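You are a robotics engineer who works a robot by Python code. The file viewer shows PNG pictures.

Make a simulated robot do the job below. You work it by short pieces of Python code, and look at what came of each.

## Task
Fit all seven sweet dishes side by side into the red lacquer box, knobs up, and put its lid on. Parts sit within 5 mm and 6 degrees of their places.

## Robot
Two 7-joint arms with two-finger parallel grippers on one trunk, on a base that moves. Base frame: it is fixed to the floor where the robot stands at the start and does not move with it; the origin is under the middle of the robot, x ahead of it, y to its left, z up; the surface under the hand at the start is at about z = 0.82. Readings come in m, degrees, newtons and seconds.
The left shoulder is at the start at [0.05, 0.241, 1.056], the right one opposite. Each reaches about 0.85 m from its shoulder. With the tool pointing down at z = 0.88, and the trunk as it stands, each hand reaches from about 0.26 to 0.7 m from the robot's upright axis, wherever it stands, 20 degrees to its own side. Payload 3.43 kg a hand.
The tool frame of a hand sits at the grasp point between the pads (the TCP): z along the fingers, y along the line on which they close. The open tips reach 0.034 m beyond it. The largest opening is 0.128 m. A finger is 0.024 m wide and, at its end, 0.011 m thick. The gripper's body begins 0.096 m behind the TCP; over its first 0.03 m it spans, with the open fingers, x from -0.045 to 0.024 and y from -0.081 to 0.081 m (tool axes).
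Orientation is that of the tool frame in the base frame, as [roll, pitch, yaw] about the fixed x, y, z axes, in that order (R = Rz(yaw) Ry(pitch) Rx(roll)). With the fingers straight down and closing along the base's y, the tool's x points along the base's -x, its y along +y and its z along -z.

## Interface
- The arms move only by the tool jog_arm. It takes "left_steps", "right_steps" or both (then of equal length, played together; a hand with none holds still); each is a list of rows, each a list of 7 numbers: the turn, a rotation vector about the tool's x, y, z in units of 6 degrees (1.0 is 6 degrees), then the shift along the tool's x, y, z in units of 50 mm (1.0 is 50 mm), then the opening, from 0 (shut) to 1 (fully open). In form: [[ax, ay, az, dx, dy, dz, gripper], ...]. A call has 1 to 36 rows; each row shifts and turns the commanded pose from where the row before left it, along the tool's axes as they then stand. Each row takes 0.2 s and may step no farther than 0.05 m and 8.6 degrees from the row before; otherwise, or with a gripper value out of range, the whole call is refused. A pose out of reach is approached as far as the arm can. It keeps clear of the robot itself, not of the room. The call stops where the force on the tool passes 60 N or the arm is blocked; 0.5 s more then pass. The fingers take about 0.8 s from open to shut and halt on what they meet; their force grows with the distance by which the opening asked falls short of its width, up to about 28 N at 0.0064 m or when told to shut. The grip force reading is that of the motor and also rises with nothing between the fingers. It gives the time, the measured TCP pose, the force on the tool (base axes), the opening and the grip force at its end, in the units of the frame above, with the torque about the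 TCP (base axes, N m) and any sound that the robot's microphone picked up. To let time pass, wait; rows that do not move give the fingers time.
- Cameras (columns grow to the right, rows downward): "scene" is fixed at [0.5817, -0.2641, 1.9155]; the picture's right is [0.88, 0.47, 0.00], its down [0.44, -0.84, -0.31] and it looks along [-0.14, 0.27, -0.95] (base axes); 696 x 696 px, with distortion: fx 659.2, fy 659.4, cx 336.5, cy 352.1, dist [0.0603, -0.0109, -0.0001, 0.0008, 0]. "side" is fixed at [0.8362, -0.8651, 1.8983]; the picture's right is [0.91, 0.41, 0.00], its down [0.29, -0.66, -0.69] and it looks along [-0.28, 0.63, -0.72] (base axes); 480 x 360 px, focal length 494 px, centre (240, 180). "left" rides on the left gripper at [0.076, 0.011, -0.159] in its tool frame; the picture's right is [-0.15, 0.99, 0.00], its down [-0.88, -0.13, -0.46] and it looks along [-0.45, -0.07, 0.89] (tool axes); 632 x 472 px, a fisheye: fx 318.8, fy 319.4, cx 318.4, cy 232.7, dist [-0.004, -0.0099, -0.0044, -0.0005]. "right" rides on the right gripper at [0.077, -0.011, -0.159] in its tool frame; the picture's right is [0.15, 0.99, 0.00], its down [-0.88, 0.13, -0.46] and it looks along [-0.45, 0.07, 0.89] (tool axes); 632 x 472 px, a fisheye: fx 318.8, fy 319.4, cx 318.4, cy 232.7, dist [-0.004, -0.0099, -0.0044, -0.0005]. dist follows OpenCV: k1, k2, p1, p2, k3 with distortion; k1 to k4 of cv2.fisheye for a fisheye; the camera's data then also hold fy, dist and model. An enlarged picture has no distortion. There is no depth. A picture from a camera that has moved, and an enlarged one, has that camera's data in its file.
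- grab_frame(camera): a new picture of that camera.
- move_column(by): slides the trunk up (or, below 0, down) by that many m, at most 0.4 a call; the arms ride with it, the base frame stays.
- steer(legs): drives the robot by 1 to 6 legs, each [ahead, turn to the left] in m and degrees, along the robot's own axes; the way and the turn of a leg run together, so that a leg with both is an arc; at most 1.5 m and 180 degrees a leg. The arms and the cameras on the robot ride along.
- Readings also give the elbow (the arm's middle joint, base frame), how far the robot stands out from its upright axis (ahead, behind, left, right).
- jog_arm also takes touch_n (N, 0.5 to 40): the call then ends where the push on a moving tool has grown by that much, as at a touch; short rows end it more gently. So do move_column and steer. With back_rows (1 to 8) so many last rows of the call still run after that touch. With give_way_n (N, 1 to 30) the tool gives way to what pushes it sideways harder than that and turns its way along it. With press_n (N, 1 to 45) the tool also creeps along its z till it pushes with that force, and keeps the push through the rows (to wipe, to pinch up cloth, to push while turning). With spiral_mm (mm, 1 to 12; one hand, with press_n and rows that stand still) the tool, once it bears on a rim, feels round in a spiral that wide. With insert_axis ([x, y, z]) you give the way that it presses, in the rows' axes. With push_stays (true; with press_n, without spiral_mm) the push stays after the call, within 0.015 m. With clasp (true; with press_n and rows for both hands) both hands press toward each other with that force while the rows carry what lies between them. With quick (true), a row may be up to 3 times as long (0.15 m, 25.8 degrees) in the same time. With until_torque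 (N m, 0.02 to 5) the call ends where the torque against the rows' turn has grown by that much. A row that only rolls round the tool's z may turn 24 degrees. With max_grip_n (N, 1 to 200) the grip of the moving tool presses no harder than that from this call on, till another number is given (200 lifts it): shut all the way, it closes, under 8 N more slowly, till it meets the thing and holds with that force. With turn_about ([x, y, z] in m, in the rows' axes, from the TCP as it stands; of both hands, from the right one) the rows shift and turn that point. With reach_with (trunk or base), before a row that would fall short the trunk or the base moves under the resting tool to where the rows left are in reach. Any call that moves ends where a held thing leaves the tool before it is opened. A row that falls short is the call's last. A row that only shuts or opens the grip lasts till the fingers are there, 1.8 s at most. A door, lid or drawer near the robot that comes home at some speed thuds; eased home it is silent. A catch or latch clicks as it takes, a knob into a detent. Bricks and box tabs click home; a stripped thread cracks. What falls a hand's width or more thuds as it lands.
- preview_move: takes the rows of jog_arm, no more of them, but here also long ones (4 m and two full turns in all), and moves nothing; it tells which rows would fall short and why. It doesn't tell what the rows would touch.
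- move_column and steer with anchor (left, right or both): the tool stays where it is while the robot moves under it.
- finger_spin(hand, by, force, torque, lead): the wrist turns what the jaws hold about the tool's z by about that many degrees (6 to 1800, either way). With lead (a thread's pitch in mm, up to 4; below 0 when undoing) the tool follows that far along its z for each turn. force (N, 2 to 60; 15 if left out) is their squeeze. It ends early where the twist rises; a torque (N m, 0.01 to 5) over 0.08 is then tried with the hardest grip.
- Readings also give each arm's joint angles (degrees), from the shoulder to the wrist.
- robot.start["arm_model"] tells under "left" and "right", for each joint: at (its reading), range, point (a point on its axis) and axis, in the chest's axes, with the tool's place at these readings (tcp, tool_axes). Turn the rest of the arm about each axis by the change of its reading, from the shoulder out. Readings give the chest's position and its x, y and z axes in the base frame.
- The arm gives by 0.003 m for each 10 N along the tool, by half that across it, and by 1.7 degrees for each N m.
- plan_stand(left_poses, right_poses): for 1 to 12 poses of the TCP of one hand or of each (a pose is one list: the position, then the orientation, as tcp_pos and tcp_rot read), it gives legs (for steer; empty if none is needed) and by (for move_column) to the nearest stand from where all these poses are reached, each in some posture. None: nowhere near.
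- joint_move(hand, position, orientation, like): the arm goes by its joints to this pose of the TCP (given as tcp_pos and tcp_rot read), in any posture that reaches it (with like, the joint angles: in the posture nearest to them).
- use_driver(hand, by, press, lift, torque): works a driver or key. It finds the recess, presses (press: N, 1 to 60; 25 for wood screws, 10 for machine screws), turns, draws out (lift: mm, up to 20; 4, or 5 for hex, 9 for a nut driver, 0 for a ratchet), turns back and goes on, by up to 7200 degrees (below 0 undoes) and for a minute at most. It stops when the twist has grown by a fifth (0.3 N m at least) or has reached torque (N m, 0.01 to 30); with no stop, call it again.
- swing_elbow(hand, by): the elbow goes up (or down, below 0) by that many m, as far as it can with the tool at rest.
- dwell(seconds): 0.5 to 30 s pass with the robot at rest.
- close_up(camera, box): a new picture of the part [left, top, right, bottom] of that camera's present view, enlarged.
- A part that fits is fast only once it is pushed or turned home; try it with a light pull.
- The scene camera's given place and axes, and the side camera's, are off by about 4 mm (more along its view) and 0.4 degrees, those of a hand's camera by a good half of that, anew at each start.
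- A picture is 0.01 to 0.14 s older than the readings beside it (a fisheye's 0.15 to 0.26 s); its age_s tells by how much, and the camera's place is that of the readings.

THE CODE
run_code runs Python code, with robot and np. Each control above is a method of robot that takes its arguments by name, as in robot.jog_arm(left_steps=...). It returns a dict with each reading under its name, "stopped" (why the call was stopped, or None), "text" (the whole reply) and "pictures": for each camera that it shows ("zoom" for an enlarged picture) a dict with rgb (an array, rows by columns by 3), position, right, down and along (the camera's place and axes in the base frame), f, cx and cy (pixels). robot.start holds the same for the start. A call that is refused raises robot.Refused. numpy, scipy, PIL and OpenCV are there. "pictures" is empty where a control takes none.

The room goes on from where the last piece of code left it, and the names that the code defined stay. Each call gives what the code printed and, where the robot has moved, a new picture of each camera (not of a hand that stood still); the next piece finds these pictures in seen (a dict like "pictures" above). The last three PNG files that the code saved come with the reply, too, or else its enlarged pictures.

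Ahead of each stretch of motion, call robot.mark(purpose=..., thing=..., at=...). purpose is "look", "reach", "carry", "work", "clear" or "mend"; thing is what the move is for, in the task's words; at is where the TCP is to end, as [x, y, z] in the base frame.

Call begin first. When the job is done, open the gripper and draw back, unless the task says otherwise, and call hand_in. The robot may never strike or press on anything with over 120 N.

Request:
begin()

```text
The code runs in /workdir/runs/start0.
time: 0.0
left_tcp_pos: [0.3899, 0.2047, 1.0737]
left_tcp_rot: [-180.0, 0.1, 179.9]
left_ft_force: [-0.4, -0.4, 0.1]
left_ft_torque: [0.0, 0.03, 0.04]
left_gripper_width: 0.1281
left_finger_force: 0.0
left_joint angles: [118.4, 43.1, -79.0, 99.3, -62.3, 115.2, -115.5]
left_elbow: [0.2588, 0.4377, 1.1746]
right_tcp_pos: [0.42, -0.1297, 1.0394]
right_tcp_rot: [180.0, 0.0, 179.8]
right_ft_force: [-0.5, -0.5, 0.0]
right_ft_torque: [0.0, -0.01, -0.03]
right_gripper_width: 0.128
right_finger_force: 0.0
right_joint angles: [106.5, 29.8, -71.0, 94.4, -72.0, 115.2, -108.9]
right_elbow: [0.3133, -0.3783, 1.1433]
trunk travel left (down, up): [-0.228, 0.173]
robot x, y, heading: [0.0009, 0.002, 0.3]
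stands out: [0.465, 0.28, 0.505, 0.447]
chest position: [0.0008, 0.0001, 1.0559]
chest axes: [[1.0, 0.0, 0.0], [0.0, 1.0, 0.0], [0.0, 0.0, 1.0]]
at 0 s; pictures: scene, right, left, side
```

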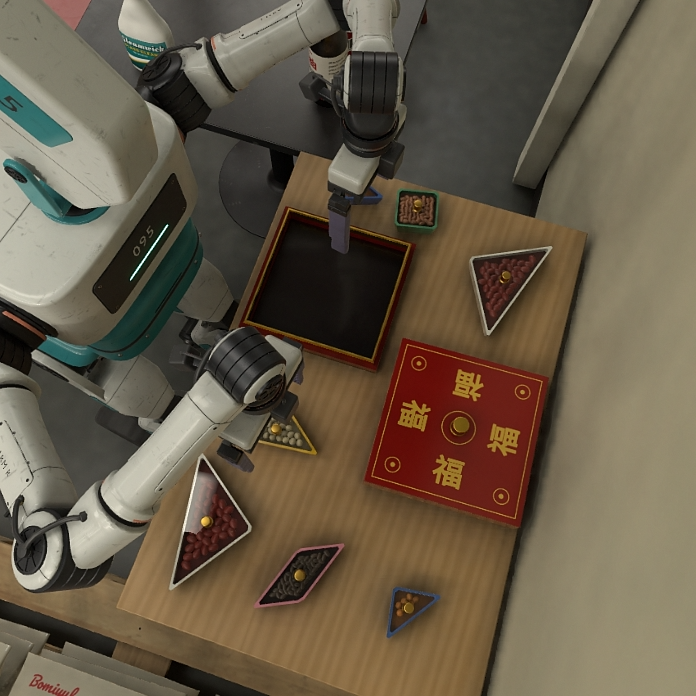

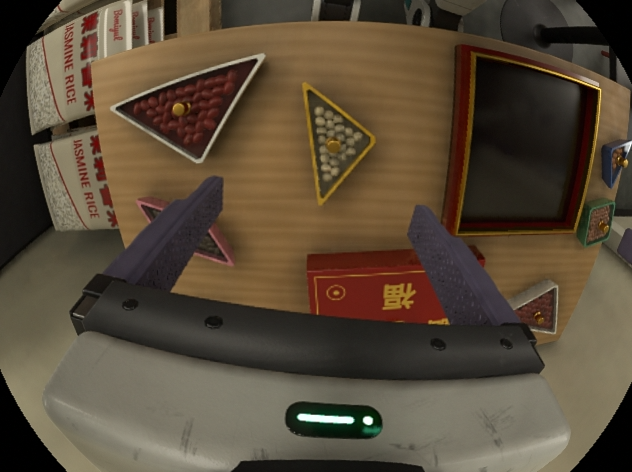

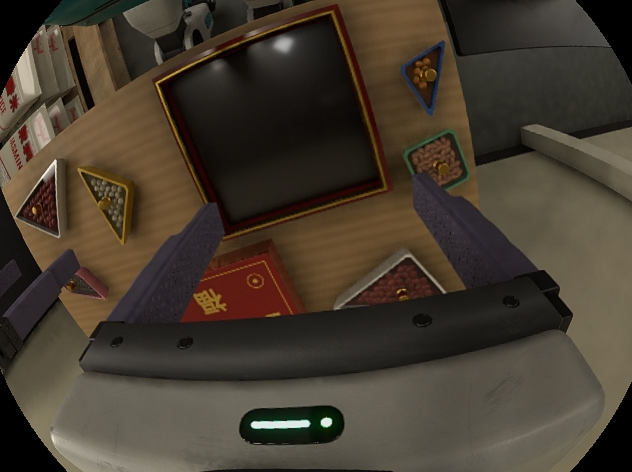

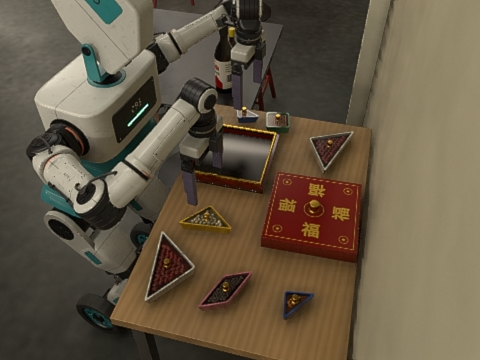

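```python
import cv2, json
from PIL import Image
s=robot.start
print(s.keys())
for k,v in s['pictures'].items():
    print(k,{a:(b if a!='rgb' else b.shape) for a,b in v.items()})
print(json.dumps(s['arm_model'],default=str))
r=robot.close_up(camera='scene',box=[220,180,440,400])
z=r['pictures']['zoom']
print({a:(b if a!='rgb' else b.shape) for a,b in z.items()})
print(r['text'])
```

```text
dict_keys(['stopped', 'text', 'time', 'left_tcp_pos', 'left_tcp_rot', 'left_ft_force', 'left_ft_torque', 'left_gripper_width', 'left_finger_force', 'left_joint angles', 'left_elbow', 'right_tcp_pos', 'right_tcp_rot', 'right_ft_force', 'right_ft_torque', 'right_gripper_width', 'right_finger_force', 'right_joint angles', 'right_elbow', 'trunk travel left (down, up)', 'robot x, y, heading', 'stands out', 'chest position', 'chest axes', 'pictures', 'arm_model'])
scene {'position': array([ 0.5817, -0.2641,  1.9155]), 'right': array([0.8844, 0.4668, 0.    ]), 'down': array([ 0.4443, -0.8417, -0.3068]), 'along': array([-0.1432,  0.2714, -0.9518]), 'f': 659.2, 'cx': 336.5, 'cy': 352.1, 'fy': 659.4, 'dist': array([ 0.0603, -0.0109, -0.0001,  0.0008,  0.    ]), 'model': 'radial', 'age_s': 0.034, 'rgb': (696, 696, 3)}
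right {'position': array([ 0.3439, -0.1418,  1.1971]), 'right': array([-0.1447,  0.9895,  0.0012]), 'down': array([0.8805, 0.1282, 0.4564]), 'along': array([ 0.4514,  0.0671, -0.8898]), 'f': 318.8, 'cx': 318.4, 'cy': 232.7, 'fy': 319.4, 'dist': array([-0.004 , -0.0099, -0.0044, -0.0005]), 'model': 'fisheye', 'age_s': 0.173, 'rgb': (472, 632, 3)}
left {'position': array([0.3134, 0.2167, 1.2344]), 'right': array([ 1.459e-01,  9.893e-01, -8.000e-04]), 'down': array([ 0.8804, -0.1294,  0.4561]), 'along': array([ 0.4512, -0.0673, -0.8899]), 'f': 318.8, 'cx': 318.4, 'cy': 232.7, 'fy': 319.4, 'dist': array([-0.004 , -0.0099, -0.0044, -0.0005]), 'model': 'fisheye', 'age_s': 0.199, 'rgb': (472, 632, 3)}
side {'position': array([ 0.8362, -0.8651,  1.8983]), 'right': array([0.9141, 0.4055, 0.    ]), 'down': array([ 0.2925, -0.6592, -0.6927]), 'along': array([-0.2809,  0.6332, -0.7212]), 'f': 494.5, 'cx': 240.0, 'cy': 180.0, 'age_s': 0.025, 'rgb': (360, 480, 3)}
{"left": {"at": [118.44, 43.13, -78.95, 99.25, -62.29, 115.16, -115.48], "range": [[-66.0, 170.0], [-23.0, 147.0], [-147.0, 147.0], [2.0, 144.0], [-164.0, 164.0], [-115.0, 115.0], [-172.0, 172.0]], "point": [[0.05, 0.1768, 0.0], [0.05, 0.2412, 0.0], [0.1097, 0.3047, 0.0323], [0.2589, 0.4388, 0.1175], [0.3105, 0.3715, 0.1668], [0.3899, 0.2049, 0.2537], [0.39, 0.2049, 0.1987]], "axis": [[0.0, -1.0, 0.0], [-0.4762, 0.0, 0.8793], [-0.6417, -0.6837, -0.3475], [0.5826, -0.1399, -0.8006], [-0.3891, 0.8169, -0.4258], [0.9027, 0.4304, 0.0008], [-0.001, 0.0003, 1.0]], "slides": [false, false, false, false, false, false, false], "tcp": [0.3901, 0.2048, 0.0177], "tool_axes": [[-1.0, -0.0002, -0.001], [-0.0002, 1.0, -0.0003], [0.001, -0.0003, -1.0]]}, "right": {"at": [106.5, 29.81, -70.95, 94.37, -72.0, 115.16, -108.88], "range": [[-66.0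, 170.0], [-23.0, 147.0], [-147.0, 147.0], [2.0, 144.0], [-164.0, 164.0], [-115.0, 115.0], [-172.0, 172.0]], "point": [[0.05, -0.1767, 0.0], [0.05, -0.2411, 0.0], [0.1274, -0.2874, 0.0229], [0.3151, -0.3788, 0.0853], [0.3604, -0.3054, 0.1318], [0.4202, -0.1308, 0.2188], [0.4203, -0.1307, 0.1638]], "axis": [[0.0, -1.0, 0.0], [0.284, 0.0, -0.9588], [0.832, -0.4971, 0.2464], [-0.424, -0.2832, 0.8602], [0.2934, 0.8557, 0.4263], [-0.9459, 0.3245, -0.0002], [0.0006, 0.0011, -1.0]], "slides": [false, false, false, false, false, false, false], "tcp": [0.4204, -0.1305, -0.0172], "tool_axes": [[-1.0, 0.0009, -0.0006], [0.0009, 1.0, 0.0011], [0.0006, 0.0011, -1.0]]}}
{'position': array([ 0.5817, -0.2641,  1.9155]), 'right': array([0.8844, 0.4668, 0.    ]), 'down': array([ 0.4443, -0.8417, -0.3068]), 'along': array([-0.1432,  0.2714, -0.9518]), 'f': 2089.4, 'cx': 368.4, 'cy': 543.5, 'age_s': 0.034, 'rgb': (696, 696, 3)}
3.17 times; it has an f, cx and cy of its own
at 0 s; pictures: 002_zoom.png
```

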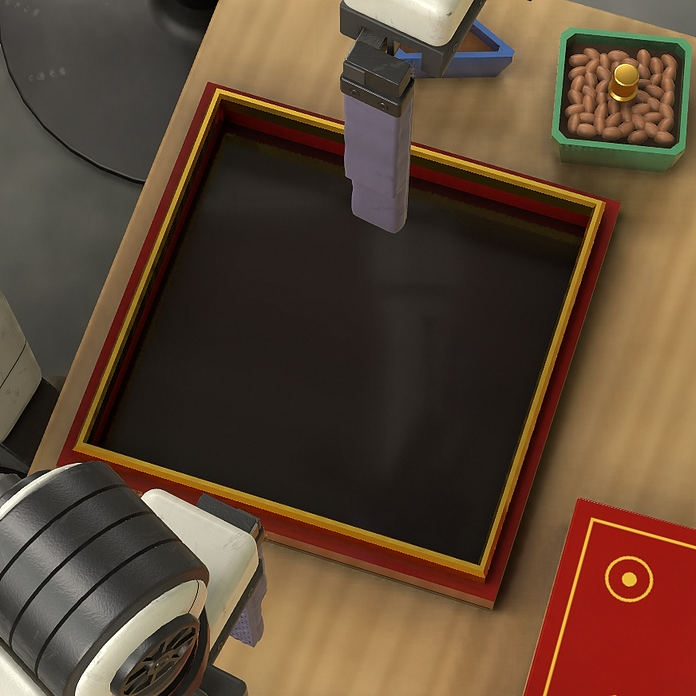

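```python
Z={}
def cu(name,cam,box,save=True):
    r=robot.close_up(camera=cam,box=[int(round(b)) for b in box])
    z=r['pictures']['zoom']; Z[name]=z
    if save: Image.fromarray(z['rgb']).save(name+'.png')
    return z
def cuc(name,cam,c,h,save=True):
    if cam=='scene': return cu(name,cam,[c[0]-h,c[1]-h,c[0]+h,c[1]+h],save)
    return cu(name,cam,[c[0]-h,c[1]-h*.75,c[0]+h,c[1]+h*.75],save)
def ray(p,uv):
    uv=np.array(uv,float).reshape(-1,2)
    f=p['f']; fy=p.get('fy',f)
    K=np.array([[f,0,p['cx']],[0,fy,p['cy']],[0,0,1]])
    m=p.get('model')
    if m=='fisheye': n=cv2.fisheye.undistortPoints(uv.reshape(-1,1,2),K,np.array(p['dist'],float)).reshape(-1,2)
    elif m=='radial': n=cv2.undistortPoints(uv.reshape(-1,1,2),K,np.array(p['dist'],float)).reshape(-1,2)
    else: n=(uv-[p['cx'],p['cy']])/[f,fy]
    d=n[:,:1]*p['right']+n[:,1:]*p['down']+p['along']
    return d/np.linalg.norm(d,axis=1,keepdims=True)
def onz(p,uv,z):
    d=ray(p,uv); t=(z-p['position'][2])/d[:,2]
    return p['position']+d*t[:,None]
def proj(p,X):
    X=np.array(X,float).reshape(-1,3)-p['position']
    c=np.stack([X@p['right'],X@p['down'],X@p['along']],1)
    f=p['f']; fy=p.get('fy',f)
    K=np.array([[f,0,p['cx']],[0,fy,p['cy']],[0,0,1]])
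    m=p.get('model')
    if m=='fisheye':
        r=np.hypot(c[:,0],c[:,1]); th=np.arctan2(r,c[:,2]); k=p['dist']
        td=th*(1+k[0]*th**2+k[1]*th**4+k[2]*th**6+k[3]*th**8)
        return c[:,:2]/np.maximum(r,1e-12)[:,None]*td[:,None]*[f,fy]+[p['cx'],p['cy']]
    if m=='radial': return cv2.projectPoints(c,np.zeros(3),np.zeros(3),K,np.array(p['dist'],float))[0].reshape(-1,2)
    return c[:,:2]/c[:,2:]*[f,fy]+[p['cx'],p['cy']]
def tri(obs):
    A=np.zeros((3,3));b=np.zeros(3)
    for p,uv in obs:
        d=ray(p,uv)[0];M=np.eye(3)-np.outer(d,d);A+=M;b+=M@p['position']
    X=np.linalg.solve(A,b)
    res=[np.linalg.norm(np.cross(X-p['position'],ray(p,uv)[0])) for p,uv in obs]
    return X,np.array(res)
np.set_printoptions(precision=4,suppress=True,linewidth=160)
Z['box_s']=z
cuc('L1_s','scene',(208,522),72)
cuc('L2_s','scene',(508,290),58)
cuc('P_s','scene',(300,575),58)
```

```text
at 0 s; pictures: L1_s.png, L2_s.png, P_s.png
```

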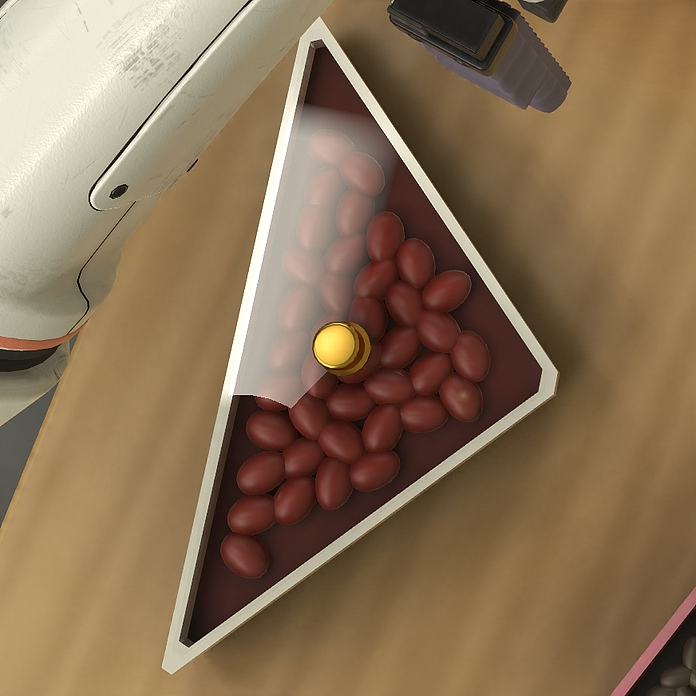

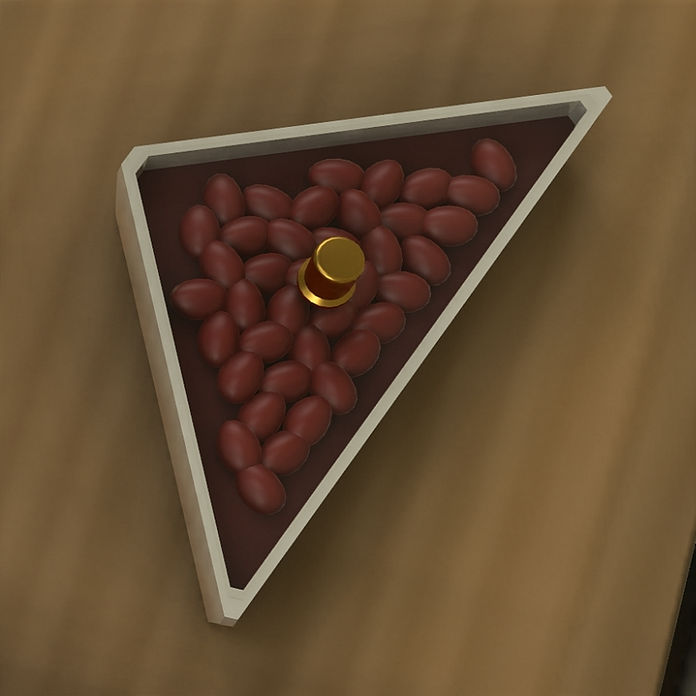

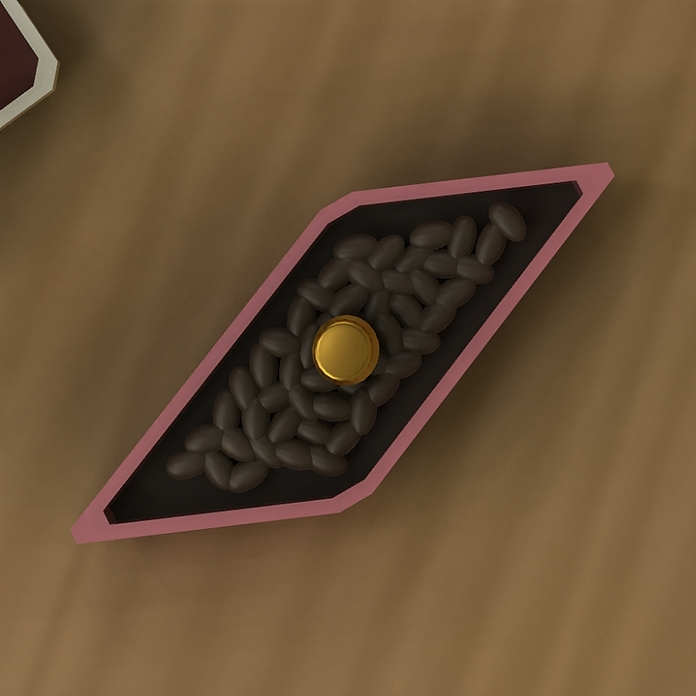

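```python
cuc('S1_s','scene',(410,610),58)
cuc('Q_s','scene',(400,208),58)
cuc('M_s','scene',(280,430),58)
```

```text
at 0 s; pictures: S1_s.png, Q_s.png, M_s.png
```

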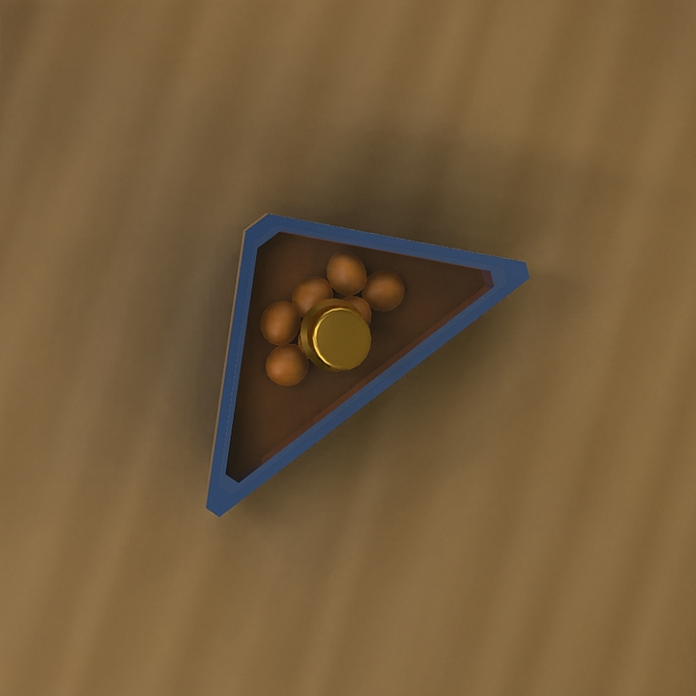

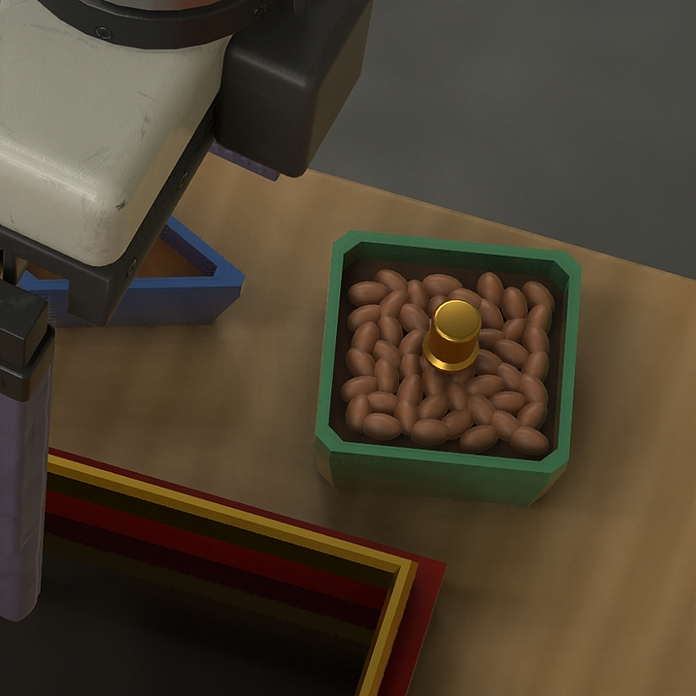

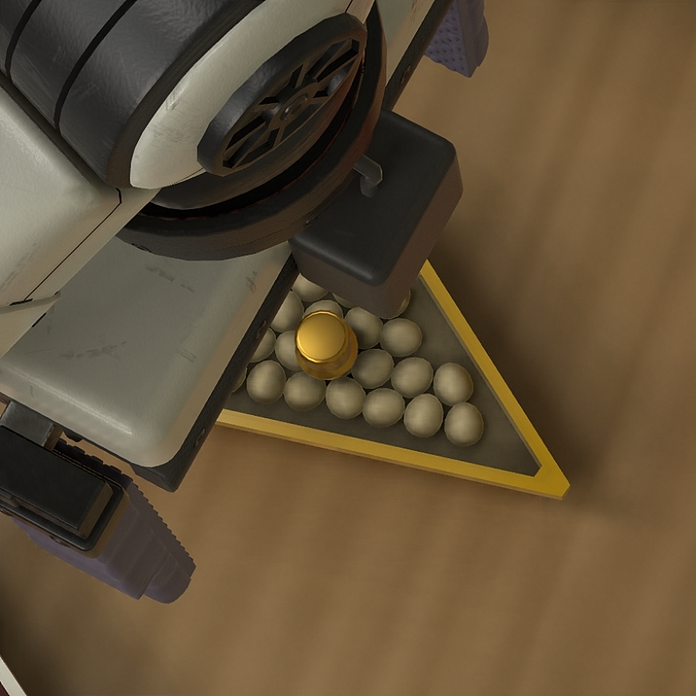

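```python
cuc('lid_s','scene',(458,432),105)
cuc('lid_d','side',(312,216),66)
cuc('box_d','side',(238,152),66)
```

```text
at 0 s; pictures: lid_s.png, lid_d.png, box_d.png
```

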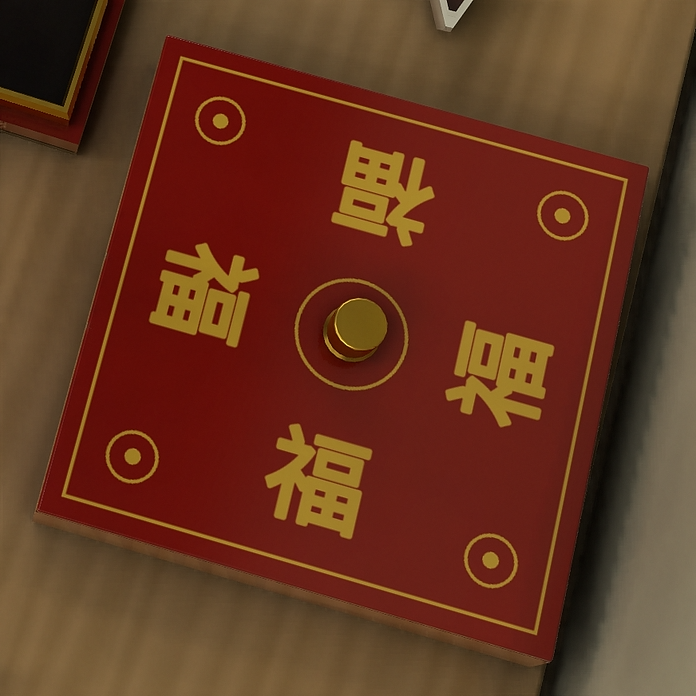

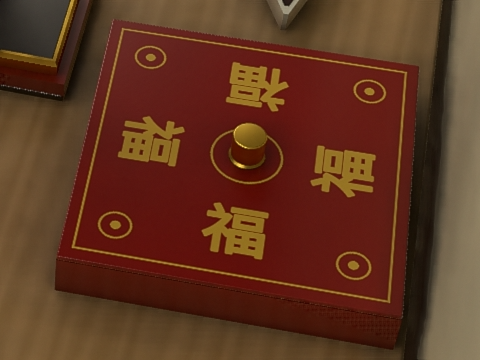

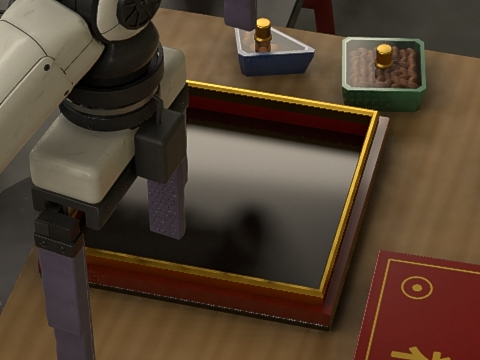

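```python
cuc('S2_l','left',(424,78),56)
cuc('Q_l','left',(438,162),56)
cuc('box_l','left',(272,122),160)
for n in ['S2_l','Q_l','box_l']:
    print({a:(b if a!='rgb' else b.shape) for a,b in Z[n].items()})
```

```text
{'position': array([0.3134, 0.2167, 1.2344]), 'right': array([ 0.1459,  0.9893, -0.0008]), 'down': array([ 0.8804, -0.1294,  0.4561]), 'along': array([ 0.4512, -0.0673, -0.8899]), 'f': 1275.6, 'cx': -209.3, 'cy': 1064.1, 'age_s': 0.199, 'rgb': (632, 632, 3)}
{'position': array([0.3134, 0.2167, 1.2344]), 'right': array([ 0.1459,  0.9893, -0.0008]), 'down': array([ 0.8804, -0.1294,  0.4561]), 'along': array([ 0.4512, -0.0673, -0.8899]), 'f': 1416.0, 'cx': -287.4, 'cy': 674.8, 'age_s': 0.199, 'rgb': (632, 632, 3)}
{'position': array([0.3134, 0.2167, 1.2344]), 'right': array([ 0.1459,  0.9893, -0.0008]), 'down': array([ 0.8804, -0.1294,  0.4561]), 'along': array([ 0.4512, -0.0673, -0.8899]), 'f': 427.5, 'cx': 432.2, 'cy': 549.7, 'age_s': 0.199, 'rgb': (632, 632, 3)}
at 0 s; pictures: S2_l.png, Q_l.png, box_l.png
```

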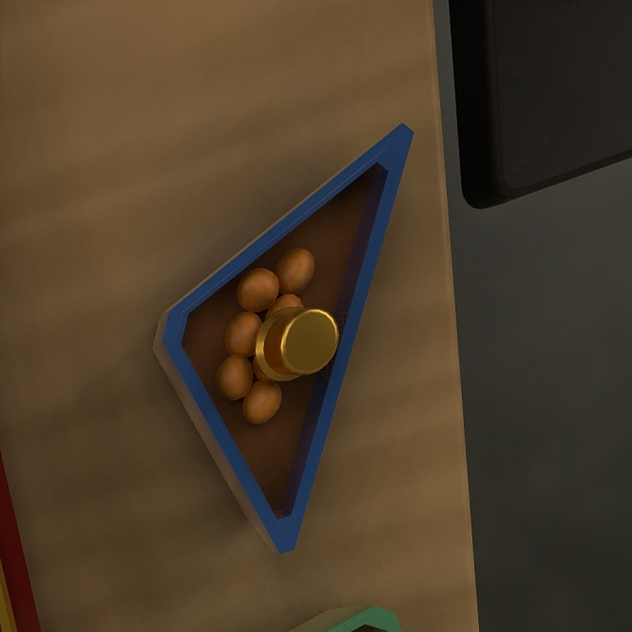

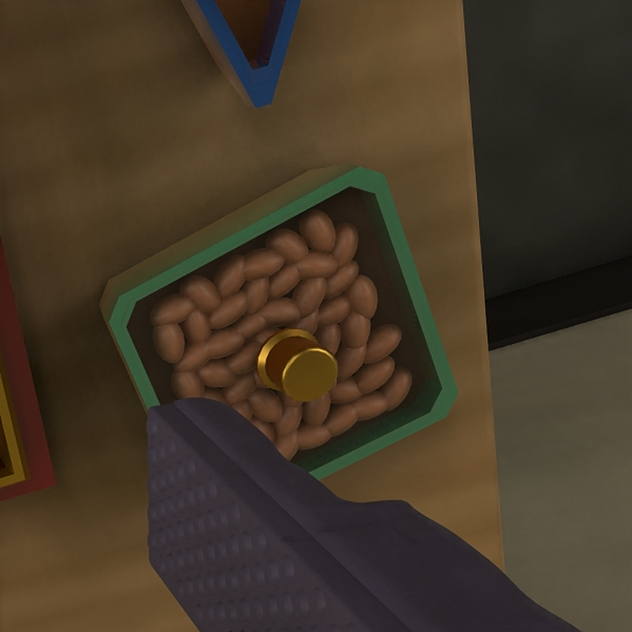

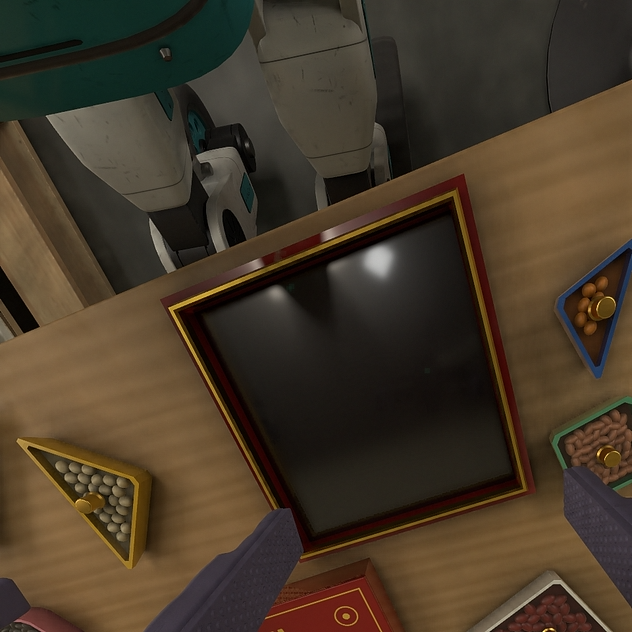

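```python
cuc('M_r','right',(338,144),90)
cuc('L1_r','right',(188,108),90)
cuc('box_r','right',(500,140),130)
```

```text
at 0 s; pictures: M_r.png, L1_r.png, box_r.png
```

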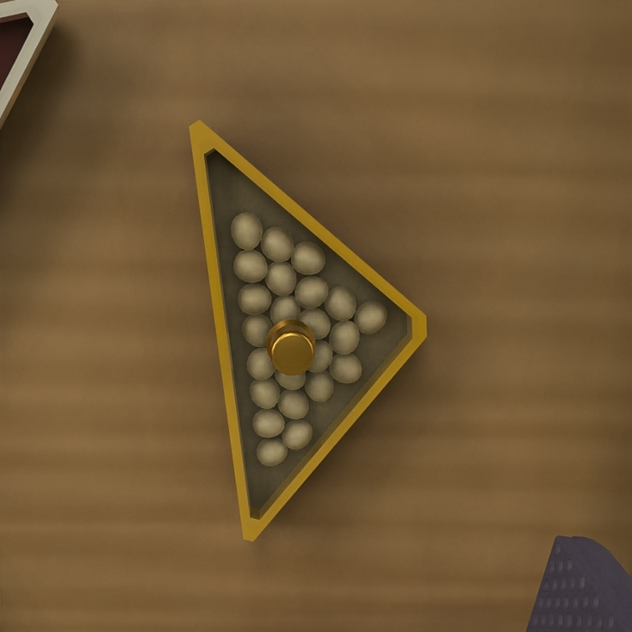

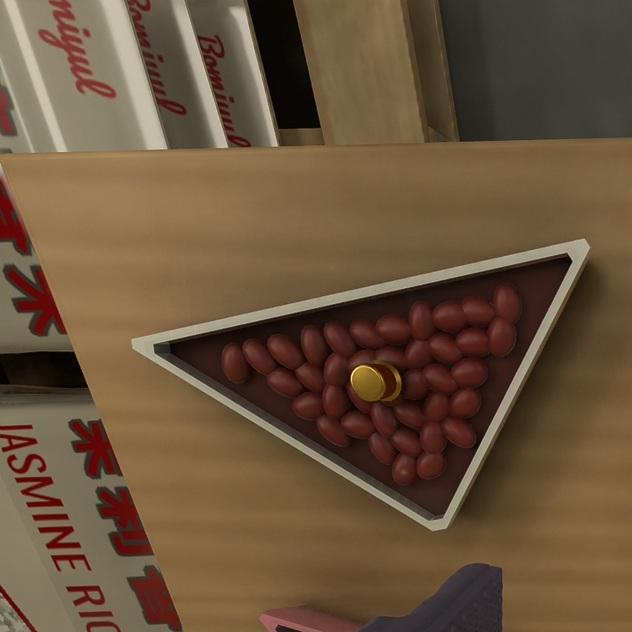

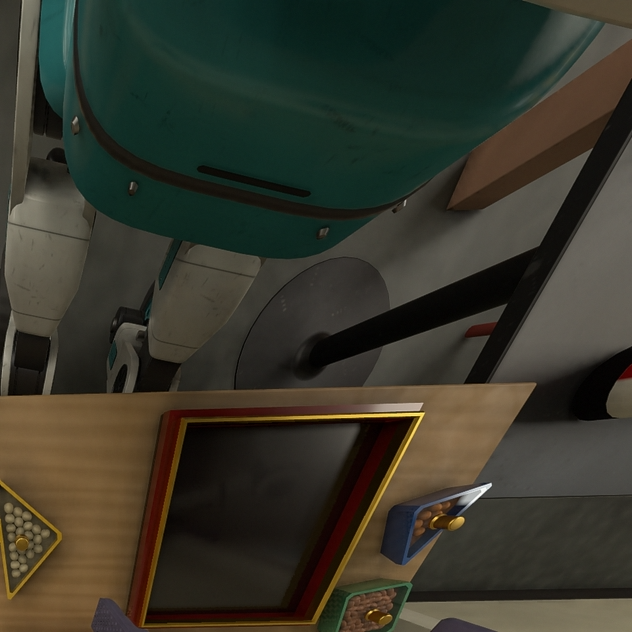

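```python
names={'L1_d':((168,267),52),'P_d':((226,291),40),'S1_d':((297,303),40),'M_d':((206,219),40),'L2_d':((331,150),40),'Q_d':((263,120),40)}
for n,(c,h) in names.items(): cuc(n,'side',c,h,False)
ims=[Z[n]['rgb'] for n in names]
Image.fromarray(np.hstack(ims[:2])).resize((1920,720),Image.LANCZOS).save('a.png')
Image.fromarray(np.hstack(ims[2:4])).resize((1920,720),Image.LANCZOS).save('b.png')
Image.fromarray(np.hstack(ims[4:6])).resize((1920,720),Image.LANCZOS).save('c.png')
```

```text
at 0 s; pictures: a.png, b.png, c.png
```

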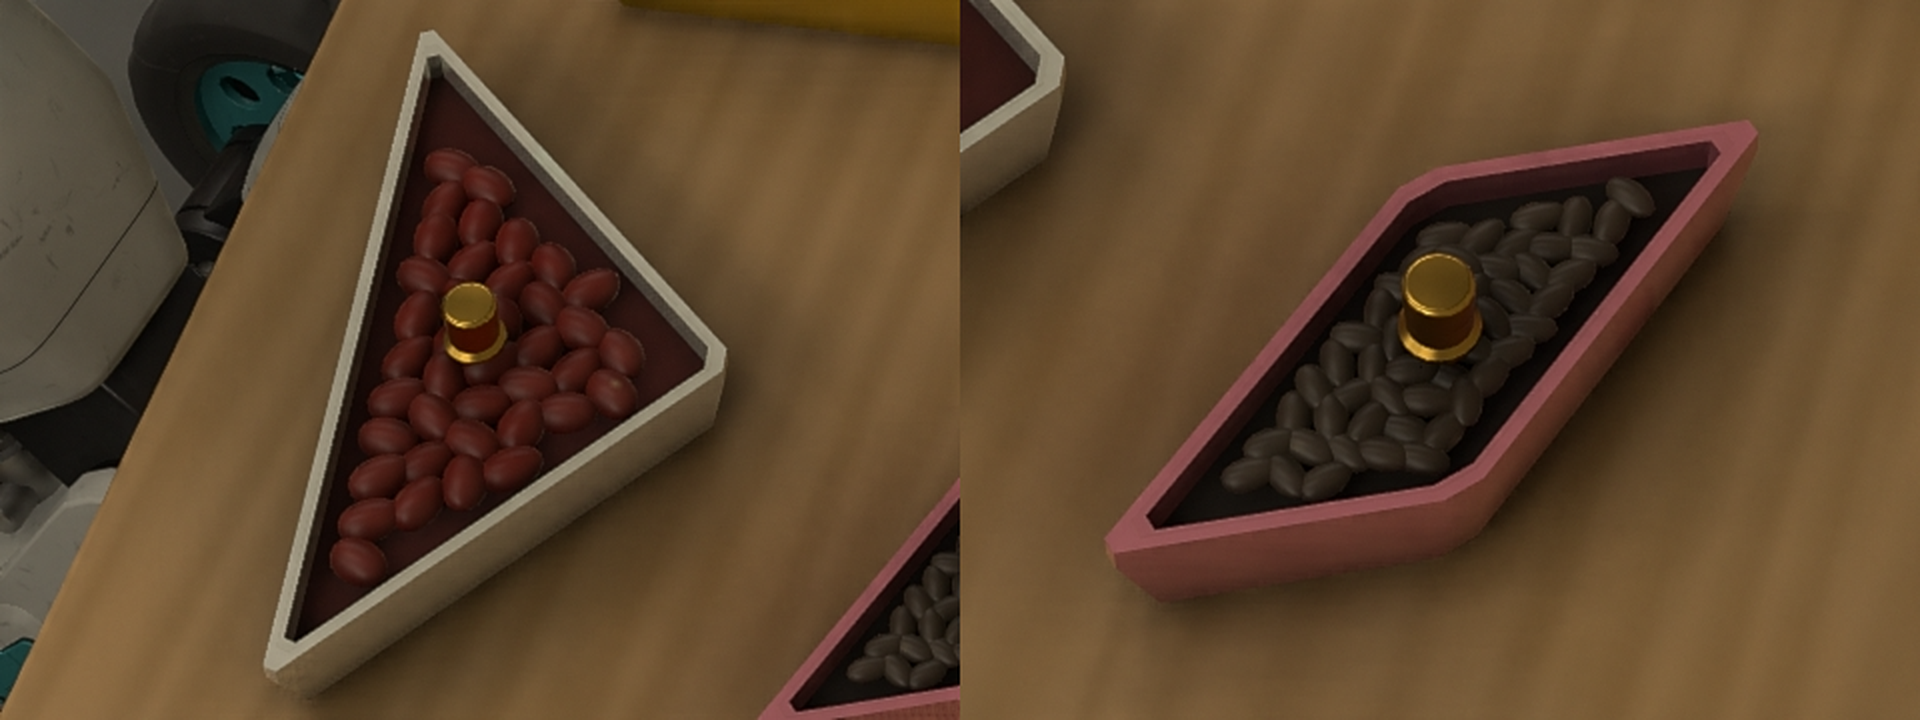

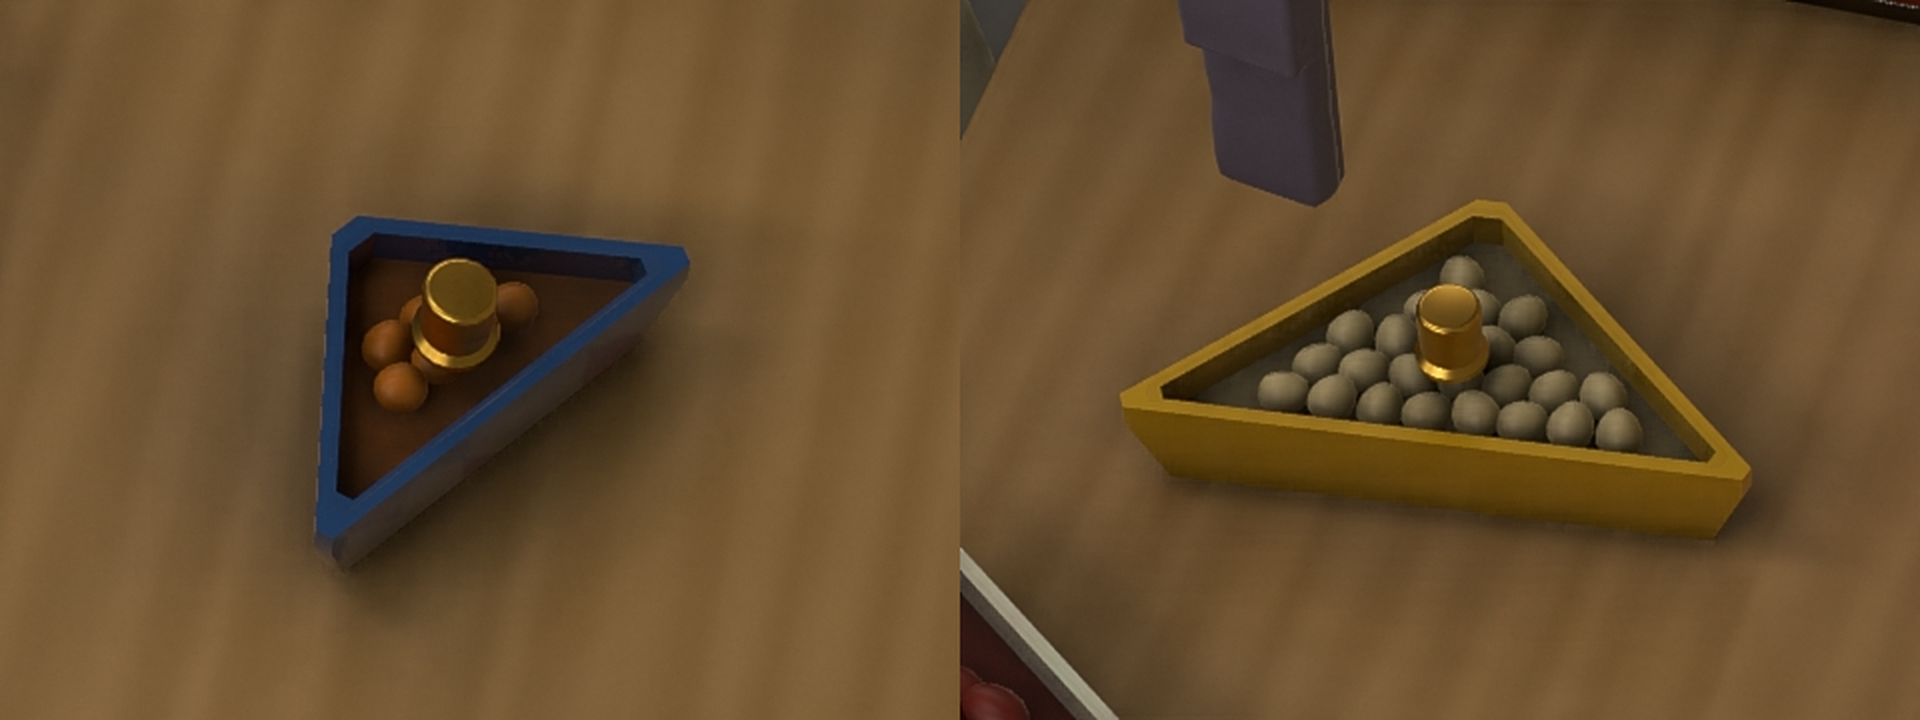

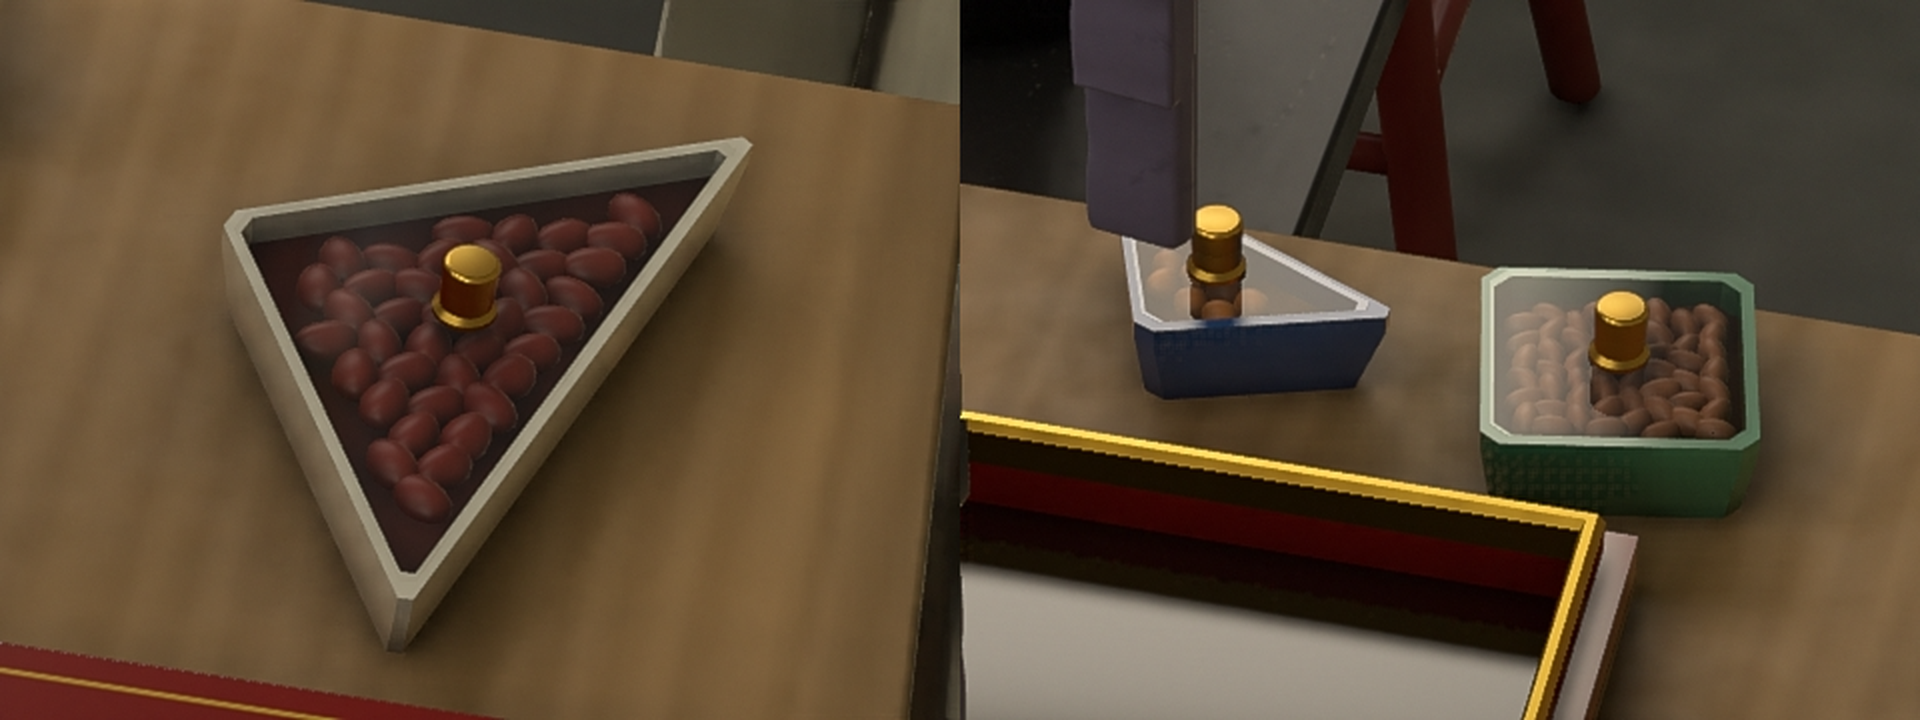

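```python
def grid(ims,cols):
    h=max(i.shape[0] for i in ims); w=max(i.shape[1] for i in ims)
    rows=(len(ims)+cols-1)//cols
    out=np.zeros((rows*h,cols*w,3),np.uint8)
    for k,i in enumerate(ims): out[(k//cols)*h:(k//cols)*h+i.shape[0],(k%cols)*w:(k%cols)*w+i.shape[1]]=i
    return out
# box corners: A near-right, B near-left, C far-left, D far-right
for n,c in {'A':(162,84),'B':(335,22),'C':(384,187),'D':(225,232)}.items(): cuc('b'+n+'_l','left',c,28,False)
for n,c in {'A':(468,56),'B':(597,88),'C':(574,228),'D':(458,228)}.items(): cuc('b'+n+'_r','right',c,28,False)
for n,c in {'A':(255,315),'B':(295,220),'C':(400,250),'D':(370,350)}.items(): cuc('b'+n+'_s','scene',c,58,False)
for c in 'lrs':
    Image.fromarray(grid([Z['b'+n+'_'+c]['rgb'] for n in 'ABCD'],2)).save('g'+c+'.png')
```

```text
at 0 s; pictures: gl.png, gr.png, gs.png
```

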